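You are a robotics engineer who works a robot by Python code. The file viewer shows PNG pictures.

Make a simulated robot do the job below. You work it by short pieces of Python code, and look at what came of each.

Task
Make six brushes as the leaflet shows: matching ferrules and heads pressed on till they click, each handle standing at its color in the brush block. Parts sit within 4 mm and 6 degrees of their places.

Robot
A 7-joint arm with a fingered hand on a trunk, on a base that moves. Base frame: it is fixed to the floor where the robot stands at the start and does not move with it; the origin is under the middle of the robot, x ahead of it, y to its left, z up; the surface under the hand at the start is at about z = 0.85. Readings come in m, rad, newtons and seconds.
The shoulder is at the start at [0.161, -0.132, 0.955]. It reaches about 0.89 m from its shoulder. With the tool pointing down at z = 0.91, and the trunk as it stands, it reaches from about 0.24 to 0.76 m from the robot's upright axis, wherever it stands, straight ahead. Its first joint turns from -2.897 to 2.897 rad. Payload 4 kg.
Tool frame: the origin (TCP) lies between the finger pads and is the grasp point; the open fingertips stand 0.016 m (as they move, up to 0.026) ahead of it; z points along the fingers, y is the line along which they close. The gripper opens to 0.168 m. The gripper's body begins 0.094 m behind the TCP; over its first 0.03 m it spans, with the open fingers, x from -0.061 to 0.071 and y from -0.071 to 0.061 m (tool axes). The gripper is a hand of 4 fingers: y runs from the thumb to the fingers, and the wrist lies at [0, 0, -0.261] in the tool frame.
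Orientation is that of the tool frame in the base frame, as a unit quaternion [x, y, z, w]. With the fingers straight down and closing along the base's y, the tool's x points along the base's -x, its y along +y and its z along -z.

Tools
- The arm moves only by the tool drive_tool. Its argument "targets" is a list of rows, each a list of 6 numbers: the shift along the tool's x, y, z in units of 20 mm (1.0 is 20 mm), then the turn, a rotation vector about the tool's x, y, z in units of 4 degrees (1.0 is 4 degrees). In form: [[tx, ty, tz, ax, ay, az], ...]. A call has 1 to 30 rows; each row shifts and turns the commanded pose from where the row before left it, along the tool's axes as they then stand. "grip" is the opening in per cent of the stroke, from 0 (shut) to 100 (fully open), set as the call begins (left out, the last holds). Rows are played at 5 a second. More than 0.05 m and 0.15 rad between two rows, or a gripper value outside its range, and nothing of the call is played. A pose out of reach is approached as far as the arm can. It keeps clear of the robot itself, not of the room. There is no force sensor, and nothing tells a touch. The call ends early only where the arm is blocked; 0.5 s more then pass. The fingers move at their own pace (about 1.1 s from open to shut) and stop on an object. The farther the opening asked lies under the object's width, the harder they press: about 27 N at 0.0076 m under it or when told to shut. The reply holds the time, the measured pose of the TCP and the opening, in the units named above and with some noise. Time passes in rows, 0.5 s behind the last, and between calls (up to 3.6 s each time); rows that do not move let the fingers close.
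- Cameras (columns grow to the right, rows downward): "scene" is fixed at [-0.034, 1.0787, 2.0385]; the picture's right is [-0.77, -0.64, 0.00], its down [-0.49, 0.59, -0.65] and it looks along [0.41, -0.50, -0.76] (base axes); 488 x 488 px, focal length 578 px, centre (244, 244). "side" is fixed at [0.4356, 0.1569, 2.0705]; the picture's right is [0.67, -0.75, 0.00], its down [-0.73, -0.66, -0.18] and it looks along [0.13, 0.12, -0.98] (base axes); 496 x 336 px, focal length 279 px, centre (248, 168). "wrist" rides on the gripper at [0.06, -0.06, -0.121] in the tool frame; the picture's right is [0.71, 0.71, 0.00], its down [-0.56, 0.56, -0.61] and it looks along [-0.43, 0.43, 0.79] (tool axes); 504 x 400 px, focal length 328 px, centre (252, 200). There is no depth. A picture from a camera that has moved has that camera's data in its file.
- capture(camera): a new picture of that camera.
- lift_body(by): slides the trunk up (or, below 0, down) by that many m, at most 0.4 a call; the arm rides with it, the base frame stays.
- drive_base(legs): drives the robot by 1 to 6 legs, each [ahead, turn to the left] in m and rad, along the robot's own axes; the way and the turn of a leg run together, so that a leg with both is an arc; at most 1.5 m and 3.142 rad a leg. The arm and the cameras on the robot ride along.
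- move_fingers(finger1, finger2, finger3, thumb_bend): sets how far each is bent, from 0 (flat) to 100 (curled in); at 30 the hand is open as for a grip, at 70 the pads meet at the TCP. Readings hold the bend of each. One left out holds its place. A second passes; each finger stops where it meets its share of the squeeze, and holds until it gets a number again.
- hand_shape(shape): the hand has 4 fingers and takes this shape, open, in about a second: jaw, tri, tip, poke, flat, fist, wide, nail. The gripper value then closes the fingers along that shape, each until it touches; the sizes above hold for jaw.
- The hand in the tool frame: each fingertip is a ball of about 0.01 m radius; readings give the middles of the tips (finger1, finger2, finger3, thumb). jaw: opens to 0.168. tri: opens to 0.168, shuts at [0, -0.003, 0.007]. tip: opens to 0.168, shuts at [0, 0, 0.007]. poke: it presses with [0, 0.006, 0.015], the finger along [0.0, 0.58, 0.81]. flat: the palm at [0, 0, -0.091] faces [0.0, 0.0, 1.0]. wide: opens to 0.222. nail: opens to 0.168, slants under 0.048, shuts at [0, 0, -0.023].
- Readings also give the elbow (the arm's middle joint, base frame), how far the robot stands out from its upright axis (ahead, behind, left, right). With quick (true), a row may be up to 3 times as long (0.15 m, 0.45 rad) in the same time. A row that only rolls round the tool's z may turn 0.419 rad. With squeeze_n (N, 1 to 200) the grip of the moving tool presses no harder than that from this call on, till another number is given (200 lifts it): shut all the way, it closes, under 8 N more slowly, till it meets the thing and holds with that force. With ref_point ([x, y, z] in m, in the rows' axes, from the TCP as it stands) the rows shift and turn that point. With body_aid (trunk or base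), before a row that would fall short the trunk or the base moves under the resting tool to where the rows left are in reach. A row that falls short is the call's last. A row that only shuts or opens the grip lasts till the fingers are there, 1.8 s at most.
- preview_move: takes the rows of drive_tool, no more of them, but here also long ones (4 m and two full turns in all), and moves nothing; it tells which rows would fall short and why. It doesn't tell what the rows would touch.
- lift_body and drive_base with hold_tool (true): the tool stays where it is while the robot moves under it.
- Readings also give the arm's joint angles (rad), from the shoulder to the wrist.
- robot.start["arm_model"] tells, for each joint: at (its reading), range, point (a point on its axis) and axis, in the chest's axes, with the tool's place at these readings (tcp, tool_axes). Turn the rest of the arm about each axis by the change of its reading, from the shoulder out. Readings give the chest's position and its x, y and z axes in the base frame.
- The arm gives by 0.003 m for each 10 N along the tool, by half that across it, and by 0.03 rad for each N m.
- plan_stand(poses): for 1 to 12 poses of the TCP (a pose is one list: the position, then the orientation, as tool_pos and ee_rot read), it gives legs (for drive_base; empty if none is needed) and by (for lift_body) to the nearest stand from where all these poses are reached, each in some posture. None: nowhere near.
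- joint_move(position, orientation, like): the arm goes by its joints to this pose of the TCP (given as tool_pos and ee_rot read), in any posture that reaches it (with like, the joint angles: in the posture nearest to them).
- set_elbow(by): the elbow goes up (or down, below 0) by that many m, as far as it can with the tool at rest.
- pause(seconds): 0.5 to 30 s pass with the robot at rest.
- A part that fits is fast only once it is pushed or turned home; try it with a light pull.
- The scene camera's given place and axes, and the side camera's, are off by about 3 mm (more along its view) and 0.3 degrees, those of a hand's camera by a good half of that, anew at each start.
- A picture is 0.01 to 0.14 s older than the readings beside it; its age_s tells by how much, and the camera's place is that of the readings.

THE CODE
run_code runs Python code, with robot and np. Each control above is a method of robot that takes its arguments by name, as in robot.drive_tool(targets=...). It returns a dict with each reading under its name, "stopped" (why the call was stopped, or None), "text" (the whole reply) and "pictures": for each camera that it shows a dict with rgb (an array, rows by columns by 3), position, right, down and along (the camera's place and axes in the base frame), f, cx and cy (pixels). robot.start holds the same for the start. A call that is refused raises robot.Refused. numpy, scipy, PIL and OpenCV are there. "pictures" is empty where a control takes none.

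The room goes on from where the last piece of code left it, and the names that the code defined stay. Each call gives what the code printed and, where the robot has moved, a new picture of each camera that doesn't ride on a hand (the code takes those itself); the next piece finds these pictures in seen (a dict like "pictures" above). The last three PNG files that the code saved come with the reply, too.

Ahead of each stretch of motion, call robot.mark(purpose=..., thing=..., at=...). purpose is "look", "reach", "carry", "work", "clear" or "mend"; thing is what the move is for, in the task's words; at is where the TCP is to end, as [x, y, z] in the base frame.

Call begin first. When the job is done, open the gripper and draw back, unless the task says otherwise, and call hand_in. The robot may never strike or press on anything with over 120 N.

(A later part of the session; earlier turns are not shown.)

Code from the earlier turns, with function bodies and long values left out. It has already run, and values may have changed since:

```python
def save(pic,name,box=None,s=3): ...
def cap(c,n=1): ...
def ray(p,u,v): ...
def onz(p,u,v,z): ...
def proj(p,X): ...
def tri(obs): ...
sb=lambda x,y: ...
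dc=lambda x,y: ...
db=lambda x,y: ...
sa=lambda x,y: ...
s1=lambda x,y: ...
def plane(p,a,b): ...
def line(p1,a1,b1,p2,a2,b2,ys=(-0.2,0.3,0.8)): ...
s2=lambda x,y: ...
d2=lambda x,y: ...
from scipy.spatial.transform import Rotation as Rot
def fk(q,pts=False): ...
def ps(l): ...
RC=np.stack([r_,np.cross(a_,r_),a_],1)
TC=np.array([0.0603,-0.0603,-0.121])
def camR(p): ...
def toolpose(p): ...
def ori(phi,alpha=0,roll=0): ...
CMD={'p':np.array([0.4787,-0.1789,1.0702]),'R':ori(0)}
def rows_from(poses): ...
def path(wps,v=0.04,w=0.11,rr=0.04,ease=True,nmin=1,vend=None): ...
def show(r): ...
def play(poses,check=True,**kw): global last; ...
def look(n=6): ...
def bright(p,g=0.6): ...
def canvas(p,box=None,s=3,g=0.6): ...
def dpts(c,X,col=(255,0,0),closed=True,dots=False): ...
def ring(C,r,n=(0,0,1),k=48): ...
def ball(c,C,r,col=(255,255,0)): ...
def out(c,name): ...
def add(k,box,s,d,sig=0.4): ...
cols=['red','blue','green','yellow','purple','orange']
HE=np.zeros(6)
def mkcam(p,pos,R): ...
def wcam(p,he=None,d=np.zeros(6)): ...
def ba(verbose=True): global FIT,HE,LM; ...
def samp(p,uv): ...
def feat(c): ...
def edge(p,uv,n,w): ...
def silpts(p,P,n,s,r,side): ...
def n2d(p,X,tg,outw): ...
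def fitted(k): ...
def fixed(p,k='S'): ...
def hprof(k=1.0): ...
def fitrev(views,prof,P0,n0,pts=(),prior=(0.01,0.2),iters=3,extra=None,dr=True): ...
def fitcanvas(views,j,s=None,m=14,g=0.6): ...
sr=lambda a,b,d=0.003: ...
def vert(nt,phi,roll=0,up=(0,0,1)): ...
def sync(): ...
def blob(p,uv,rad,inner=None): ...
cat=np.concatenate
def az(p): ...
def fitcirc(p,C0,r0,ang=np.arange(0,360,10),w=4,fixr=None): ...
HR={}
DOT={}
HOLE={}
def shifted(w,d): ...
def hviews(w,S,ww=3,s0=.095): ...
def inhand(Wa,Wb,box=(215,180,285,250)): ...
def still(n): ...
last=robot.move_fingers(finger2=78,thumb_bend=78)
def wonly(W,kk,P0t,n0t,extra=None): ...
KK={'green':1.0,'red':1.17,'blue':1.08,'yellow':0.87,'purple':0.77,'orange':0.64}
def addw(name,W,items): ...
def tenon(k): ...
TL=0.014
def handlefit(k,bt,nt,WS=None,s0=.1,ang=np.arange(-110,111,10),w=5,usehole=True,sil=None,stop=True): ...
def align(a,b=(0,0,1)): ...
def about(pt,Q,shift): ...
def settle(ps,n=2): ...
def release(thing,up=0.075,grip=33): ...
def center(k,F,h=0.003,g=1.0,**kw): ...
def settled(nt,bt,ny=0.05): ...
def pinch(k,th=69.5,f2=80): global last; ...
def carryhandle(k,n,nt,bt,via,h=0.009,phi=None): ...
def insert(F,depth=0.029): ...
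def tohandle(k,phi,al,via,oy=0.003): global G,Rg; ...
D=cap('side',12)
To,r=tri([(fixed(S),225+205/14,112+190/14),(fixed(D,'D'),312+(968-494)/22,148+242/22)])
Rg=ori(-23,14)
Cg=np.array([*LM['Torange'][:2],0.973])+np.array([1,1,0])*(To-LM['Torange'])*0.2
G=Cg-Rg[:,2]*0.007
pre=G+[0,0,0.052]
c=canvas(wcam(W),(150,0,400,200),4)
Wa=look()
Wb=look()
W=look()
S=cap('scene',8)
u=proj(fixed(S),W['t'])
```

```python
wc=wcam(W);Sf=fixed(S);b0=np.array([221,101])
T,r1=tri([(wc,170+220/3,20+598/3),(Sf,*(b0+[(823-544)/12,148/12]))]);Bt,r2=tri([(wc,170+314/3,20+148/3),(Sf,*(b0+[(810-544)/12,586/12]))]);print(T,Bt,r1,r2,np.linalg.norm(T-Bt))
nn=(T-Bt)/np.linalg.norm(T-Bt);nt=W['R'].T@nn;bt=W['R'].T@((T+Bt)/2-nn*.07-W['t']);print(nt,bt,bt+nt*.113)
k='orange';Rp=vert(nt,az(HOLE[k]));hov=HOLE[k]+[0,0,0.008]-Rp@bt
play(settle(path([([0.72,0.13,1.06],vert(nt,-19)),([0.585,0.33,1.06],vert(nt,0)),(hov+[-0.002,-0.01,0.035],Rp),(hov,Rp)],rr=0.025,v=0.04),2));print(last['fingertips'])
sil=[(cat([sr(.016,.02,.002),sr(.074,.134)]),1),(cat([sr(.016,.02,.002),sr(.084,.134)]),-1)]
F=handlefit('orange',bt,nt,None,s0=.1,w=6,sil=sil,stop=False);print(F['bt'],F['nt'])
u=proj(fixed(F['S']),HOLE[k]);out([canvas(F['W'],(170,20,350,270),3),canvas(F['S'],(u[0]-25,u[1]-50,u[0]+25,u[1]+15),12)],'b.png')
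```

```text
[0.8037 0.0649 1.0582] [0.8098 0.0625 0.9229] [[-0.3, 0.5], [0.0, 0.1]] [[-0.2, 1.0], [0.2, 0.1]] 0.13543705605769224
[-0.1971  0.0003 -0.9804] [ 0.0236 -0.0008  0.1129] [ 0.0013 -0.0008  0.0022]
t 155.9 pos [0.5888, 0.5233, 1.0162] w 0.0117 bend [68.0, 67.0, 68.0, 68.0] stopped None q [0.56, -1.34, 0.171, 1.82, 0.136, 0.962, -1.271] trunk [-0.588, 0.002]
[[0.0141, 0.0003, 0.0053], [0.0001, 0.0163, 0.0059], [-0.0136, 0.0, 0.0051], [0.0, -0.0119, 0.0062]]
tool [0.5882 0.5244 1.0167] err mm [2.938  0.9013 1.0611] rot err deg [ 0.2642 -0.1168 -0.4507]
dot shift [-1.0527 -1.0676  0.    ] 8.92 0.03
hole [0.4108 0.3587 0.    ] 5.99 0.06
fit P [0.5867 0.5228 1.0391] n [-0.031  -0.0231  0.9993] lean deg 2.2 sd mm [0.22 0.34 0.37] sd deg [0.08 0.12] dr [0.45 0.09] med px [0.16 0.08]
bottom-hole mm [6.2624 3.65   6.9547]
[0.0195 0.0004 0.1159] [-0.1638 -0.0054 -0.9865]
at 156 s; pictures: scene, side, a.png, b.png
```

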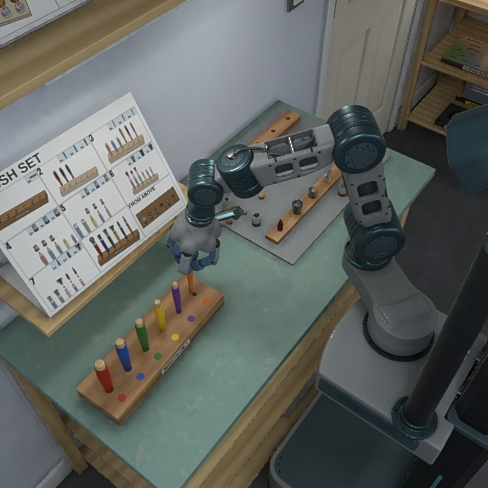

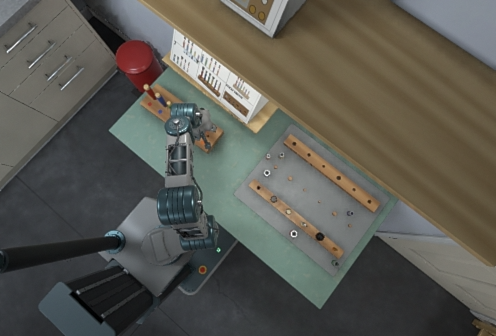

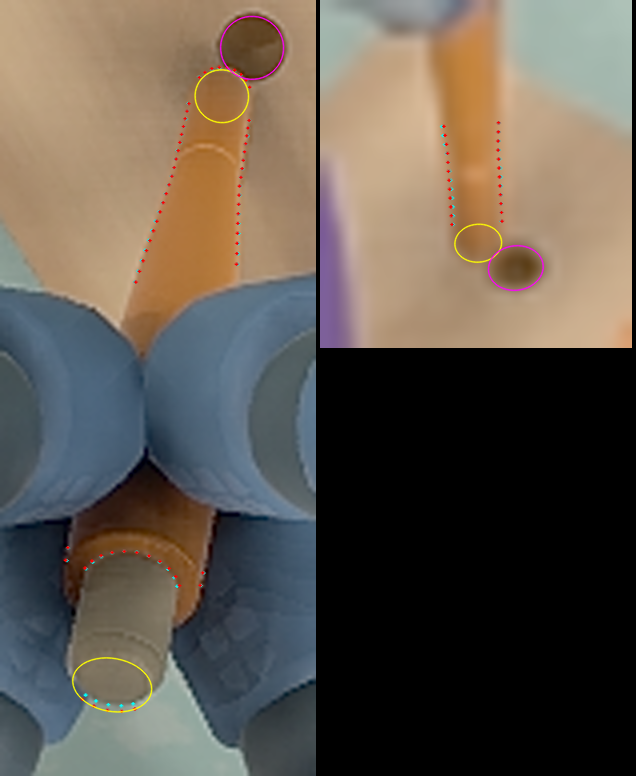

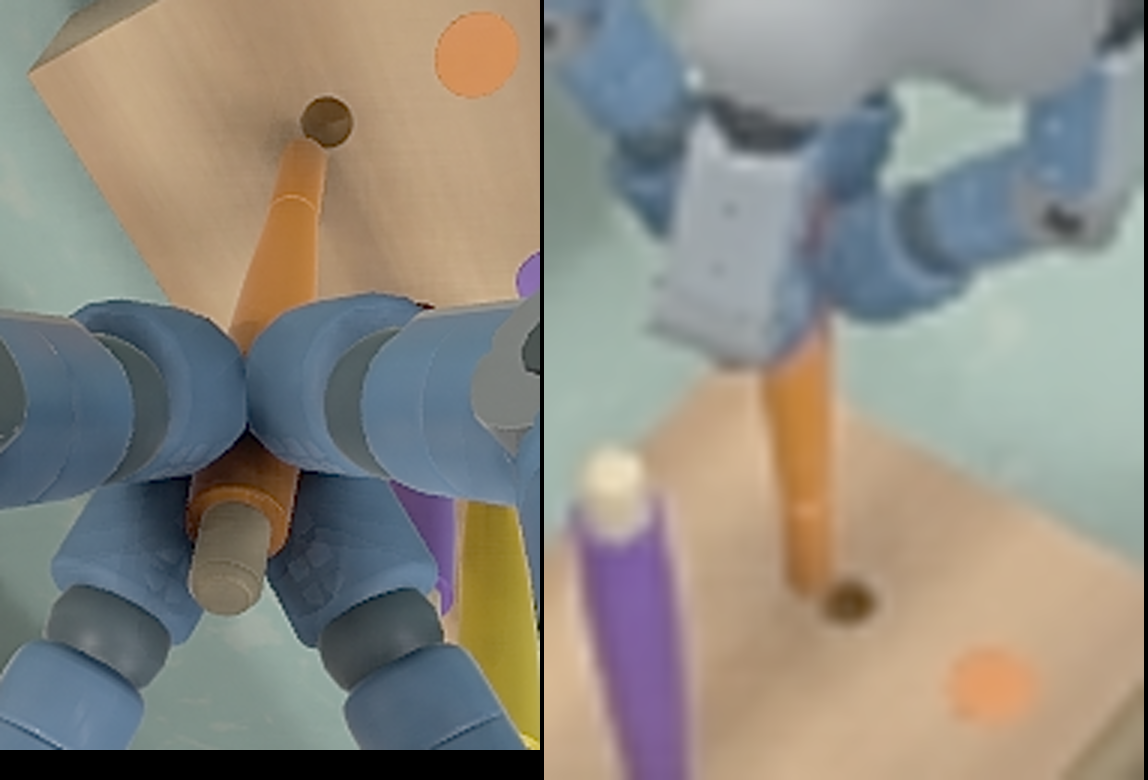

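```python
F0=F;F=center('orange',F,h=0.0035,s0=.09,sil=sil,stop=False);print('creep px',inhand(F0['W'],F['W'],(255,75,290,112)))
```

```text
t 157.0 pos [0.5847, 0.5235, 1.013] w 0.0117 bend [68.0, 67.0, 68.0, 68.0] stopped None q [0.546, -1.323, 0.19, 1.805, 0.134, 0.993, -1.272] trunk [-0.588, 0.002]
tool [0.5854 0.523  1.0123] err mm [2.8217 0.4715 0.0191] rot err deg [ 0.115  -0.32   -0.3498]
dot shift [-0.4546 -0.296   0.    ] 8.91 0.05
hole [0.5251 0.4108 0.    ] 5.89 0.04
fit P [0.5868 0.5254 1.0317] n [0.0113 0.0278 0.9995] lean deg 1.7 sd mm [0.2  0.3  0.33] sd deg [0.1  0.13] dr [0.41 0.07] med px [0.15 0.06]
bottom-hole mm [ 0.448  -0.9329 -0.5245]
[ 0.0209 -0.0003  0.1187] [-0.187   0.0122 -0.9823]
creep px [-0.09  0.21]
at 157 s; pictures: scene, side, a.png
```

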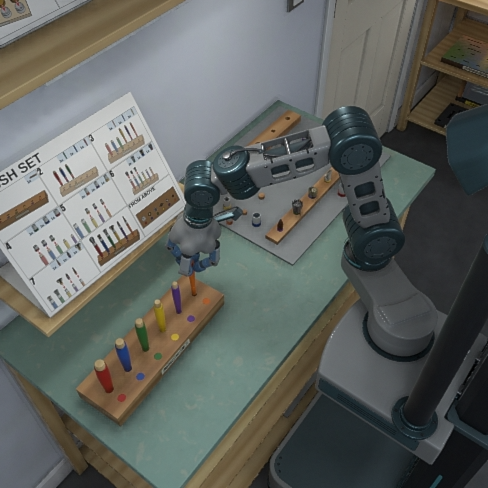

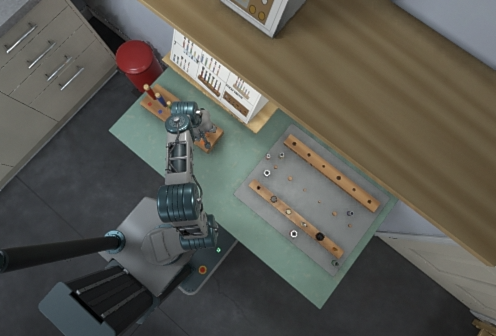

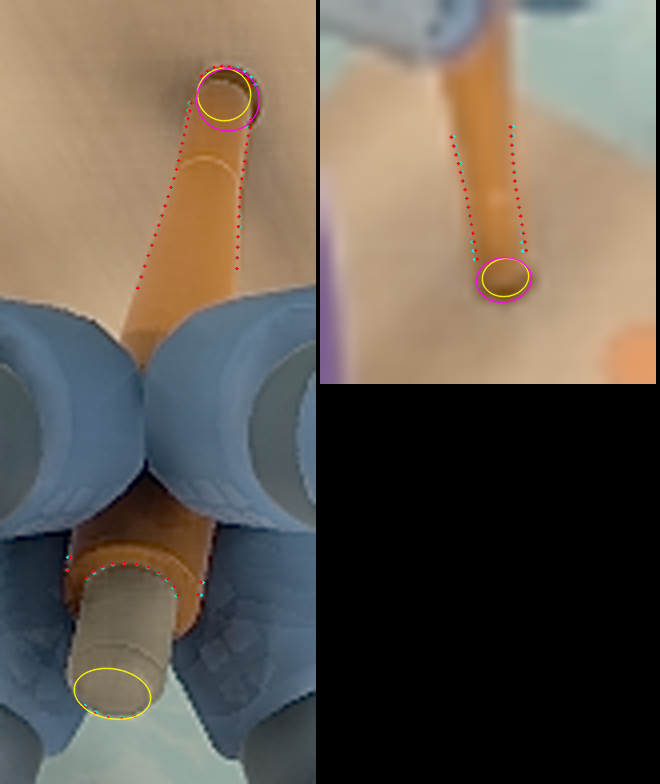

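```python
F=handlefit('orange',F0['bt'],F0['nt'],(F['W'],F['S']),s0=.09,w=1.5,sil=sil,stop=False,ang=np.arange(-100,101,10));print(F['bt'],F['nt'])
```

```text
dot shift [-0.4546 -0.296   0.    ] 8.91 0.05
hole [0.5251 0.4108 0.    ] 5.89 0.04
fit P [0.585  0.5225 1.0351] n [-0.0053  0.0007  1.    ] lean deg 0.3 sd mm [0.18 0.28 0.33] sd deg [0.08 0.11] dr [0.42 0.14] med px [0.13 0.07]
bottom-hole mm [ 1.0019 -0.0436  2.8564]
[0.0195 0.0002 0.1155] [-0.1614 -0.0061 -0.9869]
at 157 s; pictures: a.png
```

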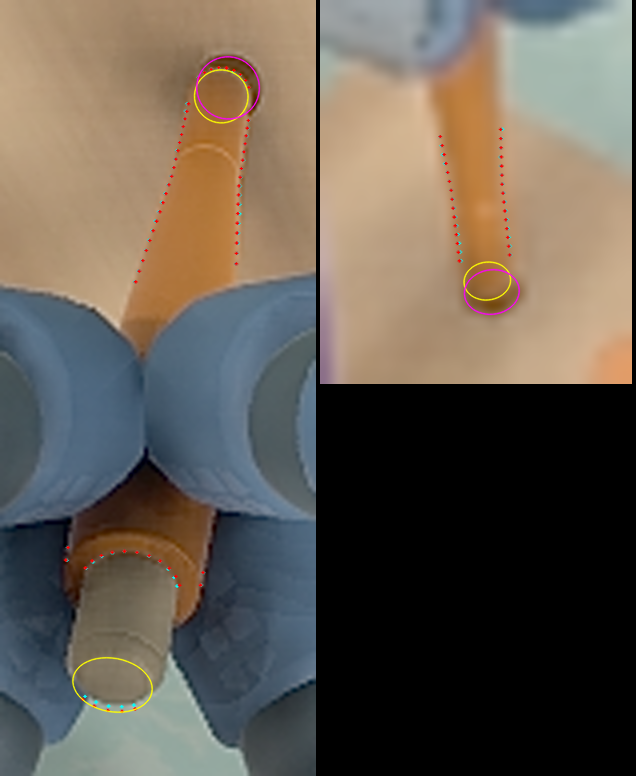

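```python
W31=insert(F,0.0285)
```

```text
t 159.1 pos [0.5826, 0.5237, 0.9814] w 0.0116 bend [68.0, 68.0, 68.0, 68.0] stopped None q [0.555, -1.335, 0.232, 1.861, 0.119, 0.895, -1.25] trunk [-0.588, 0.002]
tool [0.5832 0.5239 0.983 ] err mm [1.567  1.3088 2.1065] rot err deg [ 0.2976 -0.3849 -0.4291]
slip px [0.1  0.42] [[0.0141, 0.0003, 0.0053], [-0.0005, 0.0156, 0.0064], [-0.0136, 0.0, 0.0051], [0.0, -0.0119, 0.0062]]
at 159 s; pictures: scene, side, a.png
```

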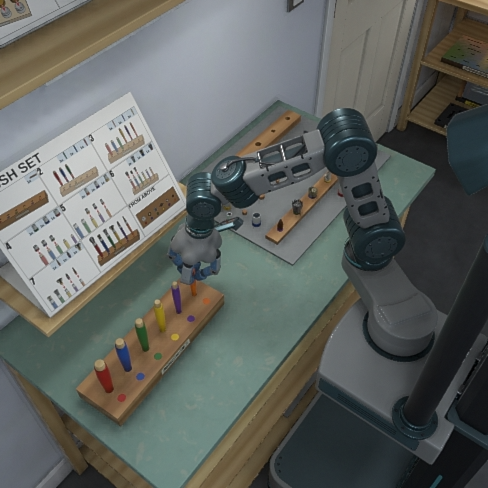

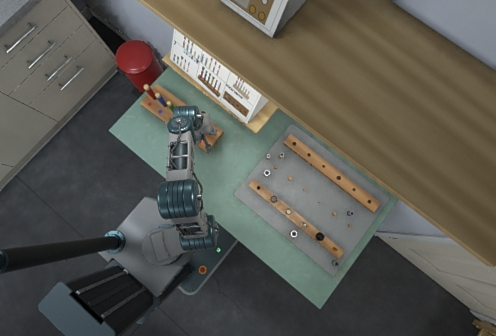

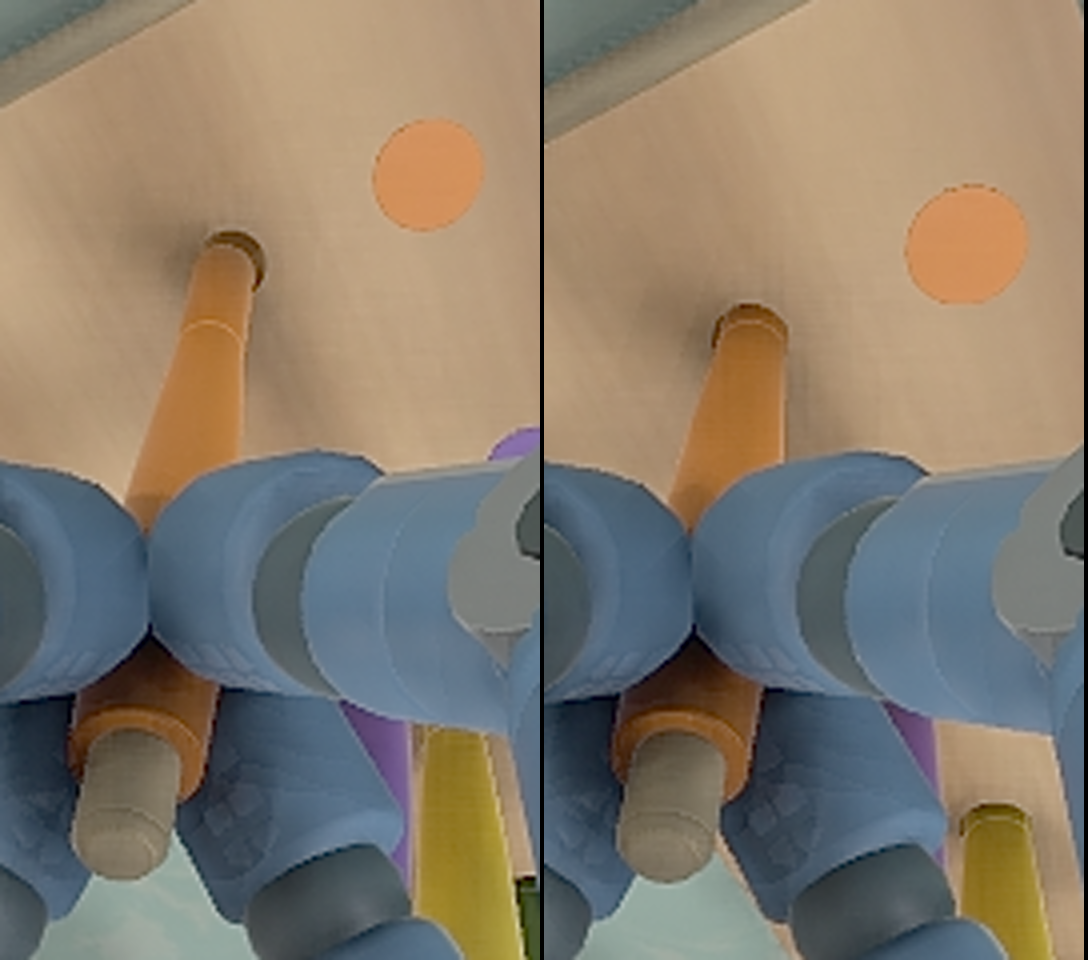

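```python
release('orange handle',up=0.06,grip=30);W32=look()
Rg=ori(-44,0);Fr=LM['Fred'];pre=np.array([Fr[0],Fr[1],Fr[2]+0.075])
robot.mark(purpose='reach',thing='red ferrule',at=[Fr[0],Fr[1],Fr[2]-0.002])
play(settle(path([([0.54,0.36,1.05],ori(4,4)),(pre+[0,0.03,0.035],Rg),(pre,Rg)],rr=0.06),2))
W33=look();S33=cap('scene',16);D33=cap('side',16)
c=canvas(wcam(W33),(160,40,345,200),6);dpts(c,ring(Fr,0.013));dpts(c,ring(Fr-[0,0,0.036],0.014));out(c,'a.png')
out(canvas(S33,(85,255,215,405),7),'b.png');out(canvas(D33,(135,75,225,150),10),'c.png')
```

```text
t 161.8 pos [0.5822, 0.5233, 1.0403] w 0.0488 bend [58.0, 58.0, 58.0, 59.0] stopped None q [0.515, -1.297, 0.14, 1.765, 0.157, 1.082, -1.295] trunk [-0.588, 0.002]
tool [0.5831 0.5234 1.0411] err mm [1.5101 0.8553 0.2714] rot err deg [ 0.3291 -0.2896 -0.4462]
t 165.8 pos [0.5135, -0.0286, 0.9674] w 0.0488 bend [58.0, 58.0, 58.0, 59.0] stopped None q [1.358, -0.768, 0.319, 1.785, 0.003, 1.033, -1.347] trunk [-0.588, 0.002]
tool [ 0.5137 -0.0282  0.9688] err mm [-0.1203 -0.8119  0.1235] rot err deg [-0.1411 -0.1    -0.2316]
at 166 s; pictures: scene, side, a.png, b.png, c.png
```

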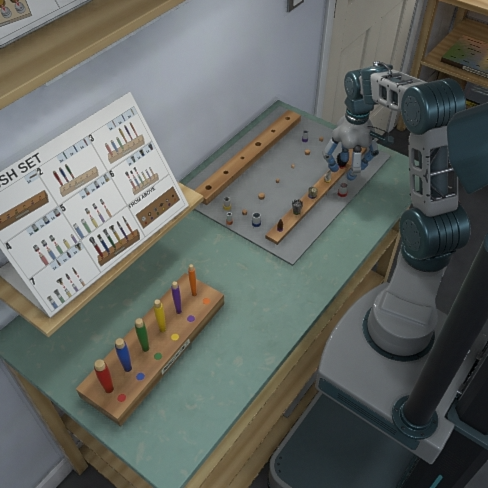

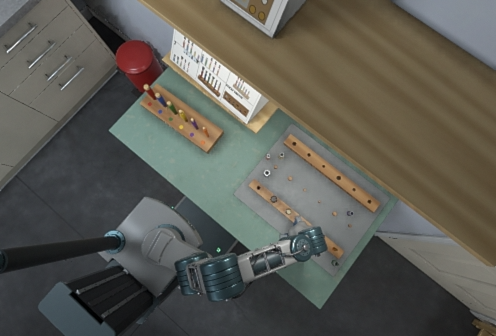

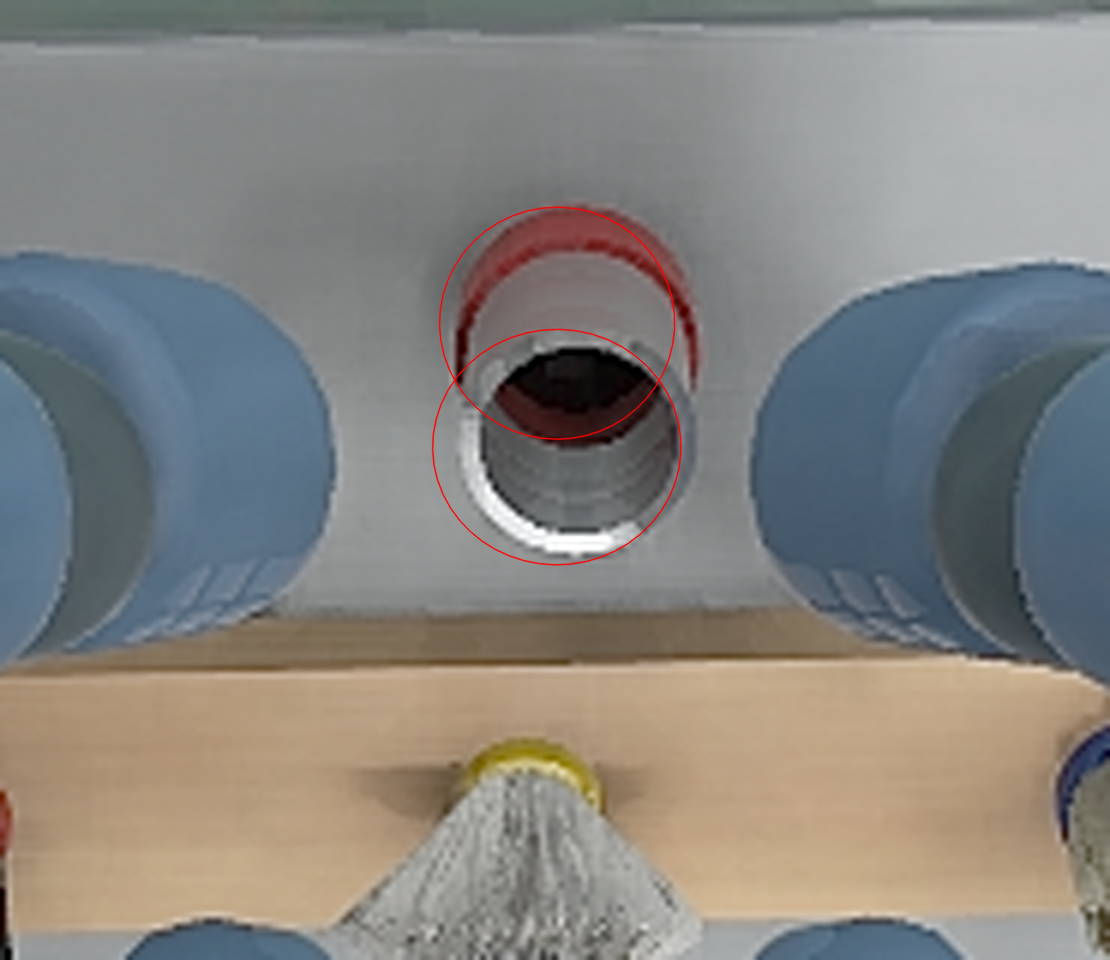

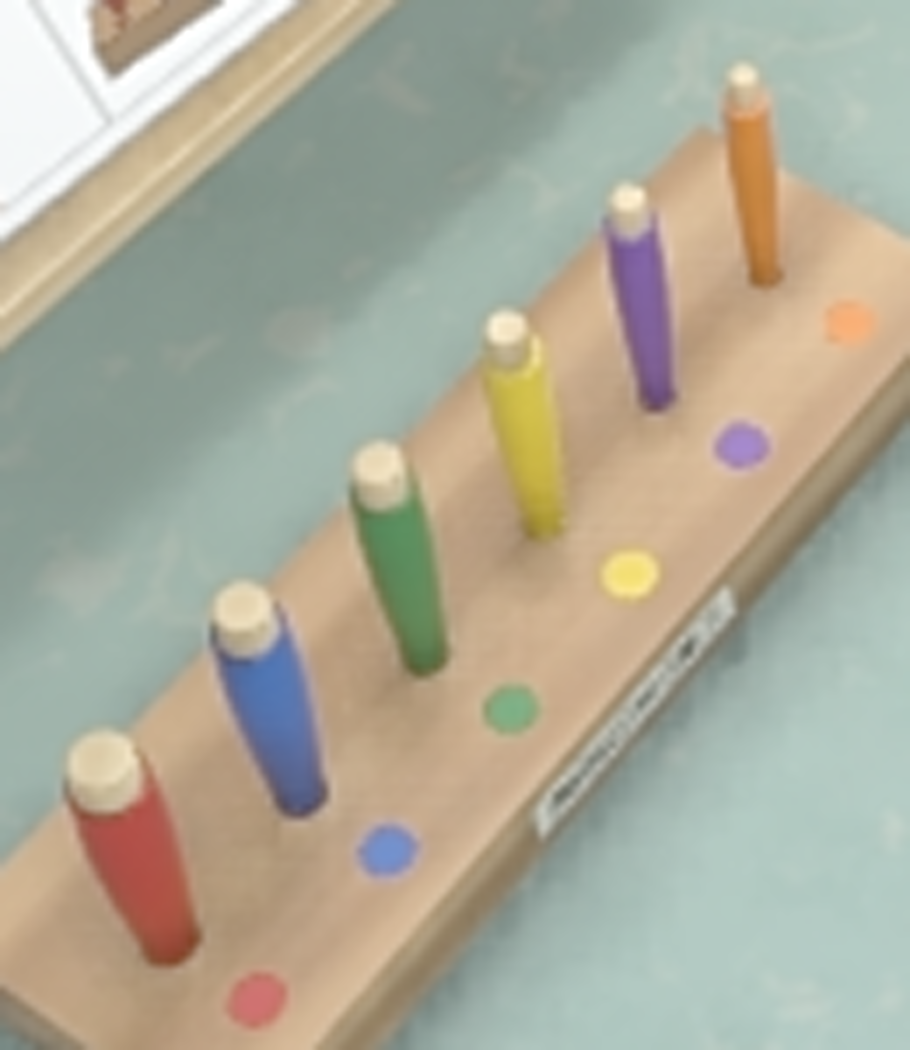

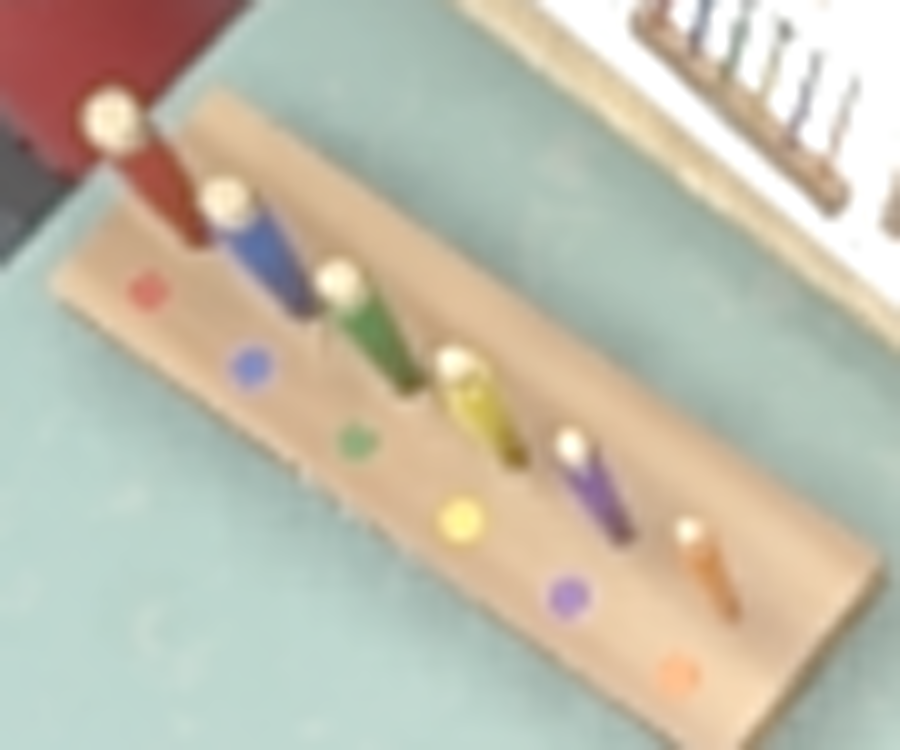

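```python
Sf=fixed(S33);Df=fixed(D33,'D');TOP={}
for k,a,b in zip(cols,[(103,761),(243,608),(379,464),(507,329),(628,200),(743,77)],[(111,117),(225,198),(339,281),(455,361),(571,444),(688,529)]):
    T,r=tri([(Sf,85+a[0]/7,255+a[1]/7),(Df,135+b[0]/10,75+b[1]/10)])
    V=[dict(p=Sf,sil=[(sr(.022,.108),1),(sr(.022,.108),-1)],w=2,sig=0.25),dict(p=Df,sil=[(sr(.04,.1,.006),1),(sr(.04,.1,.006),-1)],w=1.5,sig=0.4)]
    P,n=fitrev(V,hprof(KK[k]),T,[0,0,1],pts=[(Sf,0,85+a[0]/7,255+a[1]/7,0.2),(Df,0,135+b[0]/10,75+b[1]/10,0.2)],extra=lambda P,n:(P-n*0.113-HOLE[k])[:2]/0.0007)
    print(k,T,((T-HOLE[k])*1e3).round(1),((P-HOLE[k])*1e3).round(1),r);TOP[k]=P
w=wcam(W33)
C,r=fitcirc(w,Fr+w['right']*0.002,0.0103,w=3);print('bore',C,r,fitcirc.med)
C2,r=fitcirc(w,C,0.0123,np.arange(100,261,10),w=1.5);print('outer',C2,r,fitcirc.med)
for z in(0.855,0.857,0.859):
    C3,r=fitcirc(w,[C[0],C[1],z],0.0135,np.arange(-70,71,10),w=3);print('foot',C3,r,fitcirc.med)
```

```text
fit P [0.557  0.8216 1.0026] n [0.001  0.0004 1.    ] lean deg 0.1 sd mm [0.5  0.25 0.91] sd deg [0.41 0.21] dr [-0.2  -1.06] med px [0.07 0.05]
red [0.5565 0.8212 1.003 ] [ -0.3  -0.3 110.9] [  0.2   0.2 110.5] [[-0.2, -0.1], [-0.0, 0.1]]
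fit P [0.5627 0.7615 1.0029] n [ 0.0003 -0.0033  1.    ] lean deg 0.2 sd mm [0.48 0.28 0.9 ] sd deg [0.41 0.24] dr [-0.2  -0.33] med px [0.03 0.1 ]
blue [0.5626 0.7613 1.003 ] [  0.2  -0.6 110.8] [  0.4  -0.4 110.6] [[-0.0, -0.0], [-0.0, 0.0]]
fit P [0.5682 0.7017 1.0031] n [ 0.0015 -0.0036  1.    ] lean deg 0.2 sd mm [0.49 0.33 0.97] sd deg [0.39 0.27] dr [-0.44 -0.83] med px [0.05 0.09]
green [0.5677 0.7012 1.0033] [ -0.3  -0.9 111.1] [  0.2  -0.4 110.8] [[0.0, 0.0], [0.0, -0.0]]
fit P [0.5725 0.6421 1.0042] n [-0.0078  0.0045  1.    ] lean deg 0.5 sd mm [1.13 0.83 2.03] sd deg [0.78 0.58] dr [-0.22 -0.65] med px [0.04 0.2 ]
yellow [0.5736 0.6419 1.0033] [  0.   -0.2 111. ] [ -1.1  -0.  111.9] [[-0.3, -0.1], [-0.0, 0.2]]
fit P [0.5785 0.5823 1.0036] n [-0.0032  0.0008  1.    ] lean deg 0.2 sd mm [0.51 0.43 1.04] sd deg [0.4  0.34] dr [-0.    0.06] med px [0.03 0.04]
purple [0.579  0.5824 1.0036] [ -0.2   0.1 111.3] [ -0.6   0.1 111.3] [[-0.3, -0.1], [-0.0, 0.2]]
fit P [0.5837 0.5225 1.0039] n [-0.0125 -0.0002  0.9999] lean deg 0.7 sd mm [0.47 0.43 0.99] sd deg [0.38 0.35] dr [0.03 0.1 ] med px [0.06 0.05]
orange [0.5842 0.5229 1.0041] [ -0.5   0.5 111.8] [ -1.    0.1 111.7] [[-0.2, -0.1], [-0.0, 0.1]]
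bore [ 0.5129 -0.0251  0.8937] 0.010315894779049222 0.0548351305829739
outer [ 0.513  -0.025   0.8937] 0.01237549721037499 0.06492809068733917
foot [ 0.5145 -0.0251  0.855 ] 0.013954978655247518 0.05363476553982284
foot [ 0.5137 -0.0251  0.857 ] 0.013837821074908791 0.053172151157100646
foot [ 0.513  -0.0251  0.859 ] 0.013719854604627617 0.053347226666269905
at 166 s; pictures: none, as the robot has not moved
```

```python
for k in cols: TOP[k]=np.array([*(0.5*TOP[k]+0.5*HOLE[k])[:2],1.0033])
FH=0.035
def downto(C,W,z,v=0.02):
    d=C-W['t'];p=np.array([CMD['p'][0]+d[0],CMD['p'][1]+d[1],z])
    play(settle(path([(np.array([p[0],p[1],z+0.03]),None),(p,None)],v=v,rr=0.01),1))
downto(C,W33,0.891)
Wa=look();w=wcam(Wa);Ca,r=fitcirc(w,C,0.0103,w=6);print('open',Wa['R'].T@(Ca-Wa['t']),r,fitcirc.med)
out(canvas(Wa,(170,100,335,280),5),'a.png')
```

```text
t 167.5 pos [0.5129, -0.0239, 0.888] w 0.0488 bend [58.0, 58.0, 58.0, 59.0] stopped None q [1.358, -0.777, 0.457, 1.888, 0.003, 0.792, -1.34] trunk [-0.588, 0.002]
tool [ 0.5128 -0.0239  0.8894] err mm [-0.2323  0.4059 -1.585 ] rot err deg [-0.2832 -0.0807 -0.1807]
open [-0.002  -0.0005 -0.0043] 0.01127159148820249 0.3967931595085457
at 168 s; pictures: scene, side, a.png
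```

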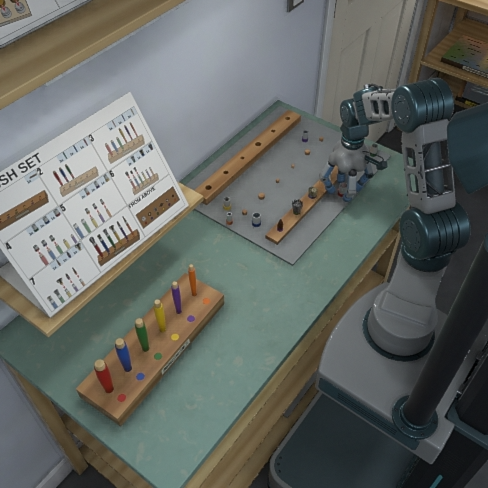

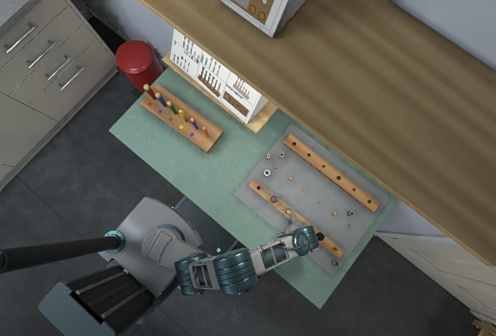

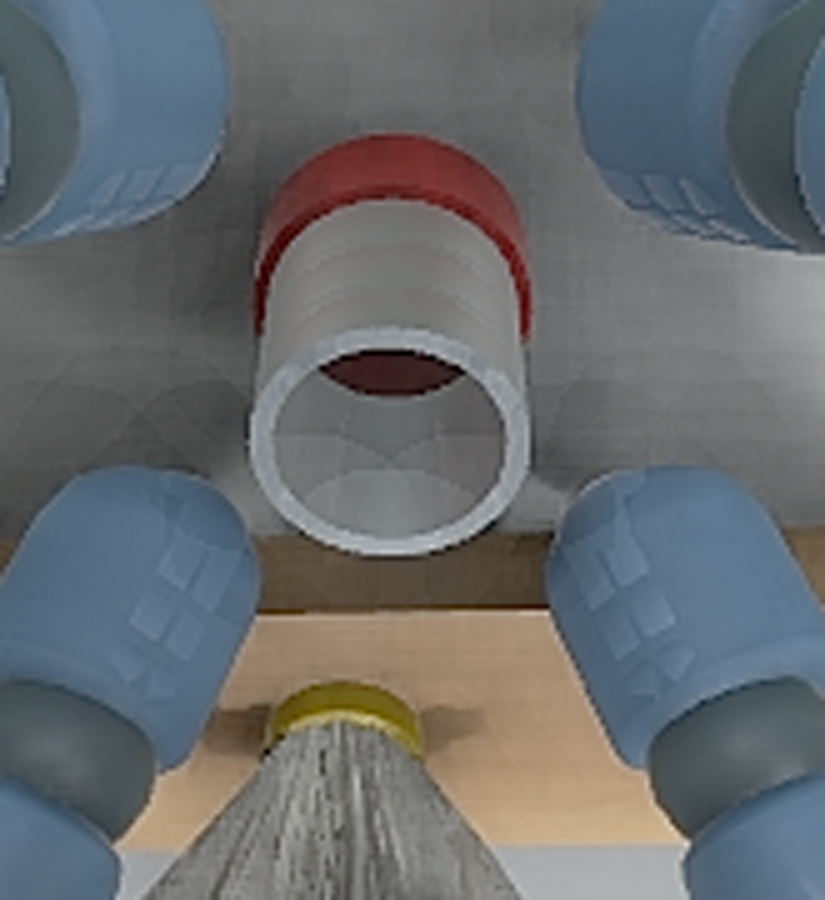

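```python
play(still(3),grip=10,squeeze_n=25);print(last['fingertips'])
Wb=look();out(canvas(Wb,(170,100,335,280),5),'a.png')
```

```text
t 169.0 pos [0.5129, -0.0238, 0.8883] w 0.0221 bend [67.0, 65.0, 65.0, 65.0] stopped None q [1.358, -0.777, 0.456, 1.888, 0.003, 0.792, -1.34] trunk [-0.588, 0.002]
[[0.0181, -0.0001, 0.0055], [0.0002, 0.0191, 0.006], [-0.0196, 0.0006, 0.0064], [0.0004, -0.0178, 0.0054]]
tool [ 0.5128 -0.0238  0.8898] err mm [-0.2447  0.5143 -1.2235] rot err deg [-0.3235 -0.1222 -0.1851]
at 169 s; pictures: scene, side, a.png
```

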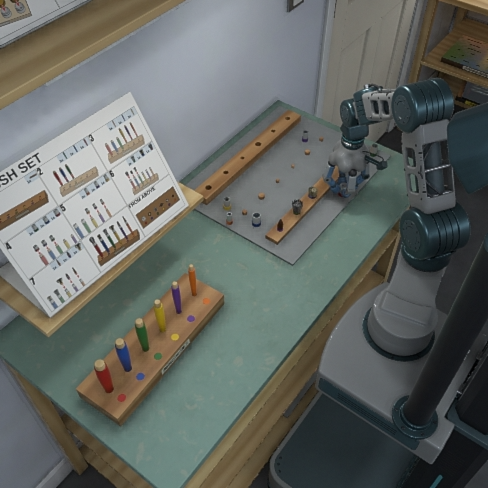

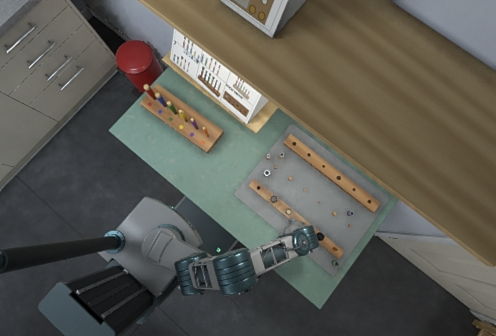

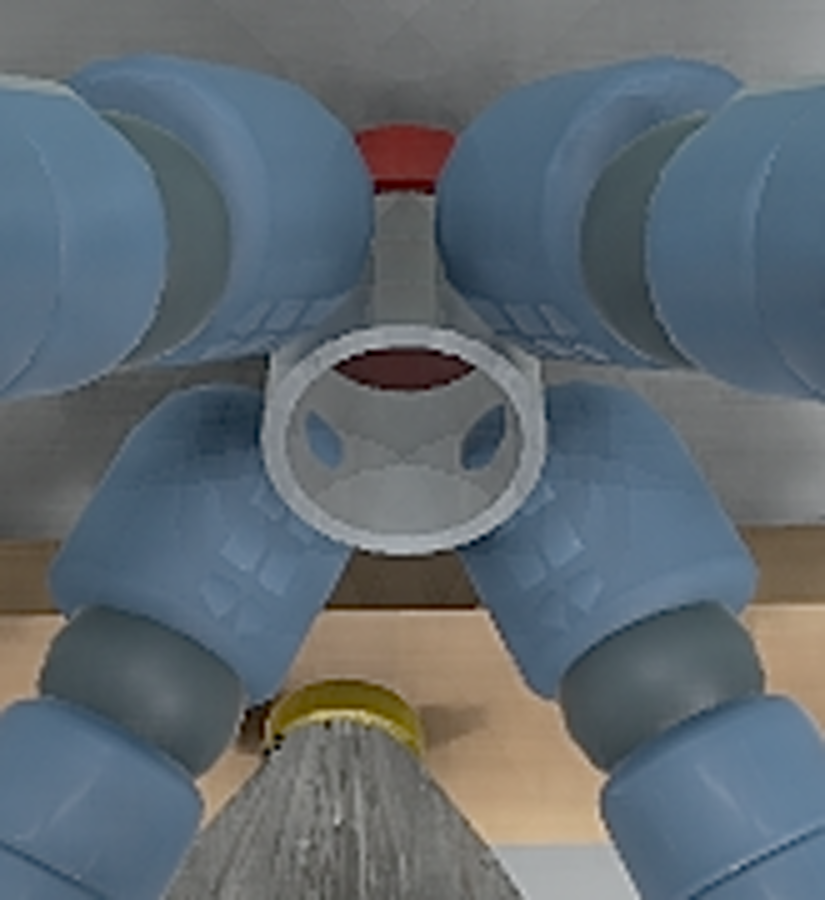

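```python
def toolcam(W): 
    return mkcam(W,TC+HE[:3],RC@Rot.from_rotvec(HE[3:]).as_matrix())
FD={'red':(0.0103,0.0124,0.0137)}
def ferfit(W,k,P0=(0,0,-0.003),n0=(0,0,-1),w=4,foot=np.arange(-16,17,4),prior=(0.003,0.03),extra=None):
    rb,ro,rc=FD[k];tc=toolcam(W)
    R0=np.diag([1,-1,-1.])  # flip so that up is +z for the fit
    p=mkcam(W,R0@tc['position'],R0@np.stack([tc['right'],tc['down'],tc['along']],1))
    V=[dict(p=p,rings=[(0,rb,np.arange(0,360,12)),(0,ro,np.r_[-40:41:10,110:251:10])]+([(-FH,rc,foot)] if len(foot) else []),w=w,sig=0.3)]
    P,n=fitrev(V,lambda s:0*s,R0@np.array(P0,float),R0@np.array(n0,float),prior=prior,dr=0.00005,extra=extra)
    c=fitcanvas(V,0,8,m=12);P,n=R0@P,R0@n;print('top in tool mm',(P*1e3).round(1),'axis',n.round(3),'foot',((P-n*FH)*1e3).round(1));return P,n,c
Pa,na,c1=ferfit(Wa,'red',(-0.002,-0.0005,-0.004),w=2.5,foot=np.arange(-80,81,10))
Pb,nb,c2=ferfit(Wb,'red',(-0.001,0.0003,-0.004),w=2.5);out([c1,c2],'a.png')
```

```text
fit P [-0.0016  0.0002  0.0028] n [0.0053 0.0078 1.    ] lean deg 0.5 sd mm [0.3  0.29 0.56] sd deg [0.17 0.18] dr [0.04] med px [0.11]
top in tool mm [-1.6 -0.2 -2.8] axis [ 0.005 -0.008 -1.   ] foot [-1.8  0.1 32.2]
fit P [ 0.    -0.     0.004] n [-0.0011 -0.0078  1.    ] lean deg 0.4 sd mm [0.25 0.24 0.48] sd deg [0.29 0.29] dr [0.03] med px [0.08]
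top in tool mm [ 0.  0. -4.] axis [-0.001  0.008 -1.   ] foot [ 0.1 -0.3 31. ]
at 169 s; pictures: a.png
```

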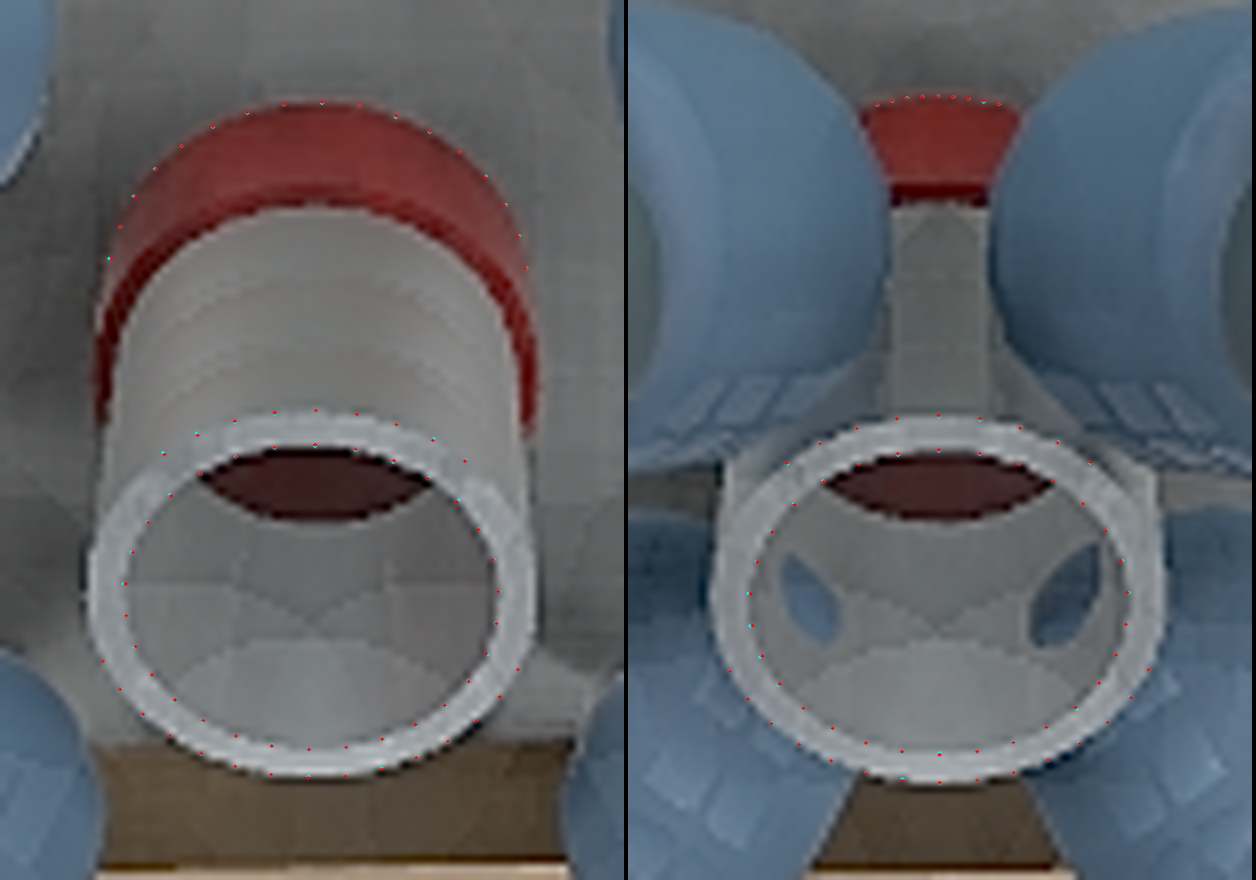

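```python
k='red';Rp=ori(50,0);hov=TOP[k]+[0,0,0.031+0.04]
robot.mark(purpose='carry',thing='red ferrule',at=(TOP[k]+[0,0,0.018]).tolist())
play(settle(path([(CMD['p']+[0,0,0.07],None),([0.50,0.35,1.06],ori(3,0)),([0.515,0.72,1.085],ori(44,0)),(hov,Rp)],rr=0.05),3));print(last['fingertips'])
W=look();S=cap('scene',8);D=cap('side',4)
Pb,nb,c2=ferfit(W,'red',Pb,nb,w=2.5)
w=wcam(W);c=canvas(w,(160,20,380,230),5);dpts(c,ring(TOP[k],0.0085));dpts(c,ring(TOP[k]-[0,0,TL],0.0122));dpts(c,ring(DOT[k],0.009));dpts(c,ring(HOLE[k],0.0095));out(c,'a.png')
u=proj(fixed(S),TOP[k]);out(canvas(S,(u[0]-35,u[1]-50,u[0]+35,u[1]+35),11),'b.png')
```

```text
t 175.3 pos [0.5596, 0.8228, 1.0747] w 0.021 bend [66.0, 65.0, 65.0, 65.0] stopped None q [-0.813, -0.028, 0.665, 0.866, 0.049, 1.606, -1.602] trunk [-0.588, 0.002]
[[0.0184, 0.0003, 0.0059], [0.0002, 0.0191, 0.006], [-0.0196, 0.0006, 0.0064], [0.0004, -0.0178, 0.0054]]
tool [0.5597 0.8222 1.0749] err mm [2.8086 0.6811 0.5677] rot err deg [ 0.248  -0.0107 -0.362 ]
fit P [0.     0.0003 0.004 ] n [0.0146 0.0123 0.9998] lean deg 1.1 sd mm [0.27 0.26 0.53] sd deg [0.3 0.3] dr [0.03] med px [0.07]
top in tool mm [ 0.  -0.3 -4. ] axis [ 0.015 -0.012 -1.   ] foot [-0.5  0.1 31. ]
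at 175 s; pictures: scene, side, a.png, b.png
```

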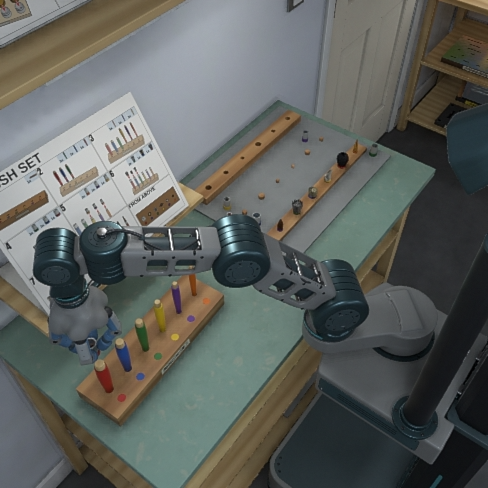

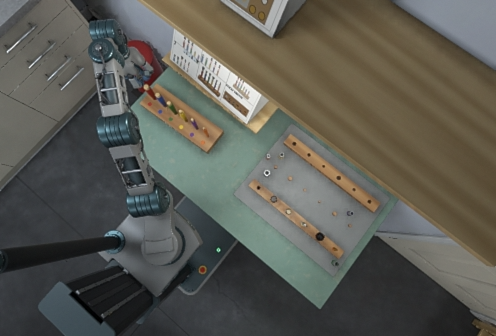

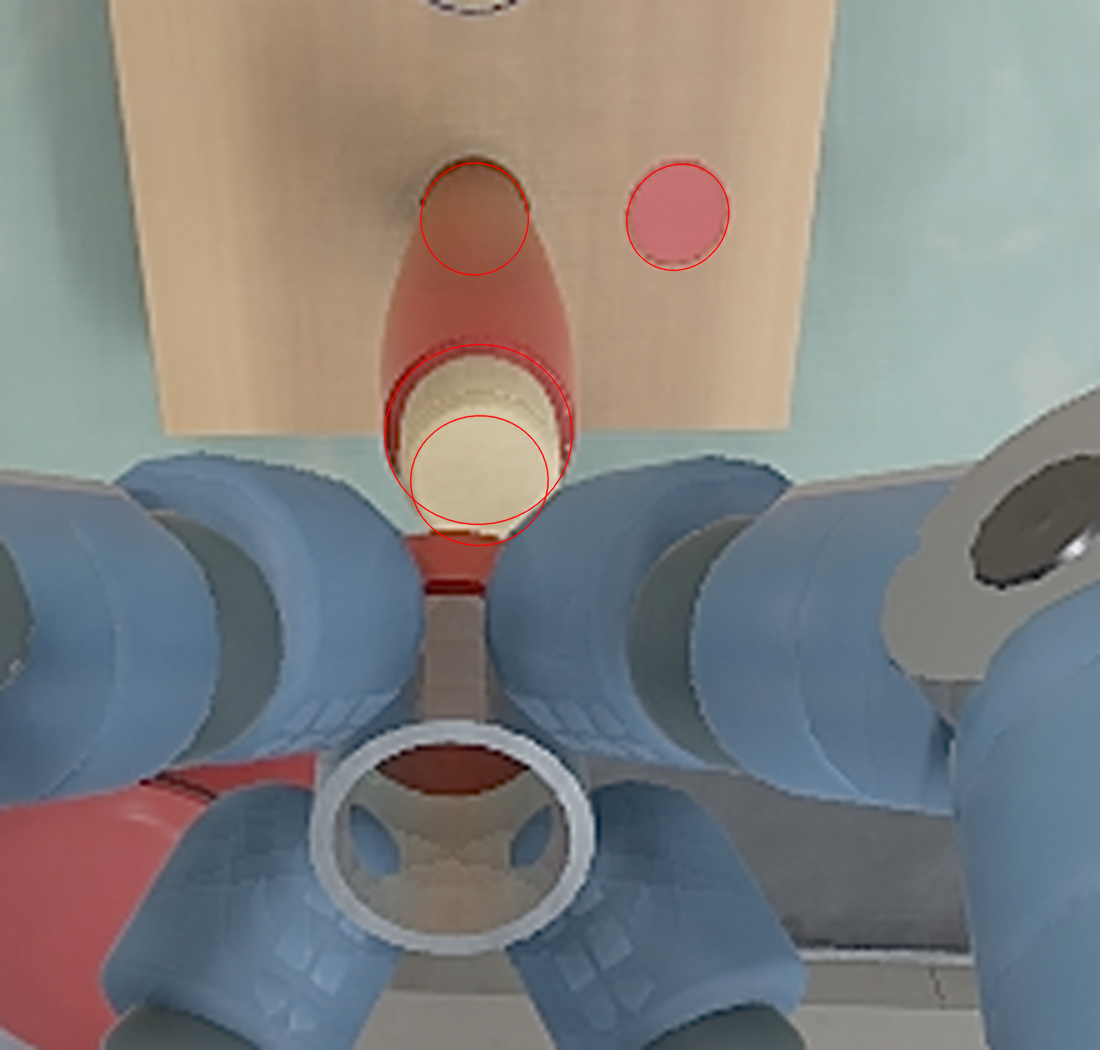

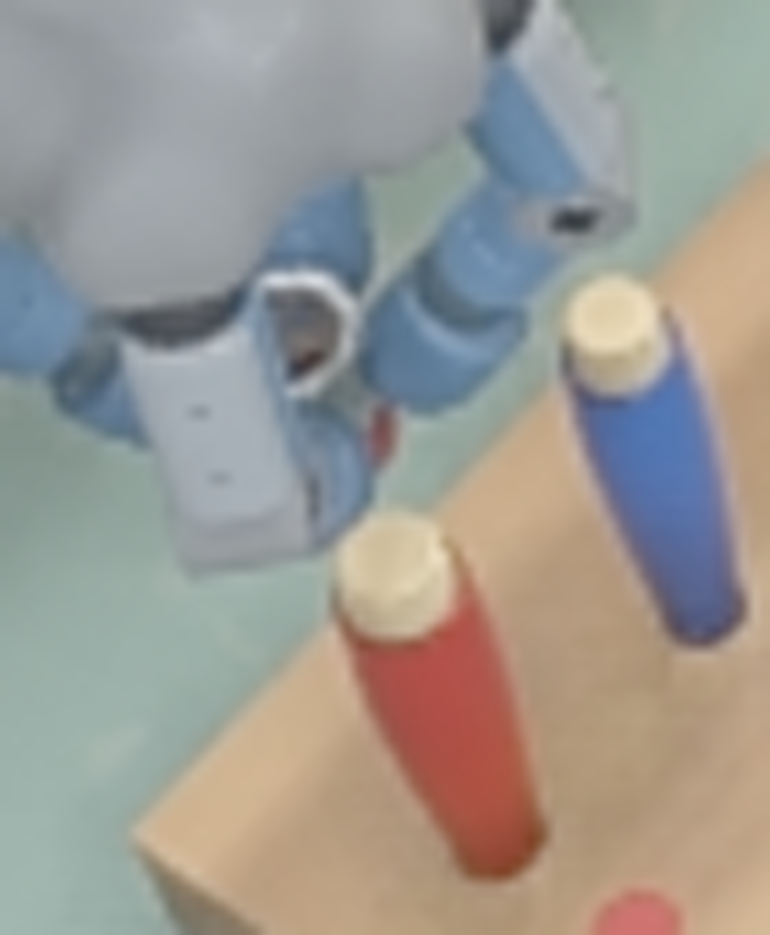

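```python
def locate(W,k,hole=True,ang=np.arange(-70,71,10)):
    wc=wcam(W);C,r=fitcirc(wc,DOT[k],0.009,w=6);C,r=fitcirc(wc,C,0.009,w=3);d=DOT[k]-C;s='dot %s r %.2f med %.2f'%((d*1e3).round(1),r*1e3,fitcirc.med)
    if hole:
        C2,r=fitcirc(shifted(wc,d),HOLE[k],HR[k]+0.0006,ang,w=2,fixr=0.0001);s+=' hole %s r %.2f med %.2f'%(((HOLE[k]-C2)*1e3).round(1),r*1e3,fitcirc.med)
    print(s);return d
def tenonfit(W,d,k,S=None):
    V=[dict(p=shifted(wcam(W),d),sil=[(sr(.02,.1,.004),1),(sr(.02,.1,.004),-1)],rings=[(-TL,tenon(k),np.arange(-70,71,10))],w=2.5)]
    if S is not None: V.append(dict(p=fixed(S),sil=[(sr(.025,.105),1),(sr(.025,.105),-1)],w=1.5,sig=0.3))
    P,n=fitrev(V,hprof(KK[k]),TOP[k],[0,0,1],extra=lambda P,n:np.r_[(P-n*0.111-HOLE[k])[:2]/0.0007,(P[2]-1.0033)/0.0004])
    print('top - TOP mm',((P-TOP[k])*1e3).round(1));return P,n,[fitcanvas(V,j,6 if j==0 else 12) for j in range(len(V))]
d=locate(W,k);P,n,cs=tenonfit(W,d,k,S);out(cs,'a.png')
foot=Pb-nb*FH;print('foot-top',(W['t']+d+W['R']@foot-P)*1e3)
```

```text
dot [-0.1  0.7  0. ] r 8.94 med 0.05 hole [-0.1  0.2  0. ] r 9.61 med 0.07
fit P [0.5567 0.8223 1.0035] n [-0.0023  0.0104  0.9999] lean deg 0.6 sd mm [0.15 0.19 0.4 ] sd deg [0.16 0.18] dr [ 0.54 -0.17] med px [0.24 0.05]
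top - TOP mm [-0.2  0.8  0.2]
foot-top [ 3.1035  1.1625 40.3753]
at 175 s; pictures: a.png
```

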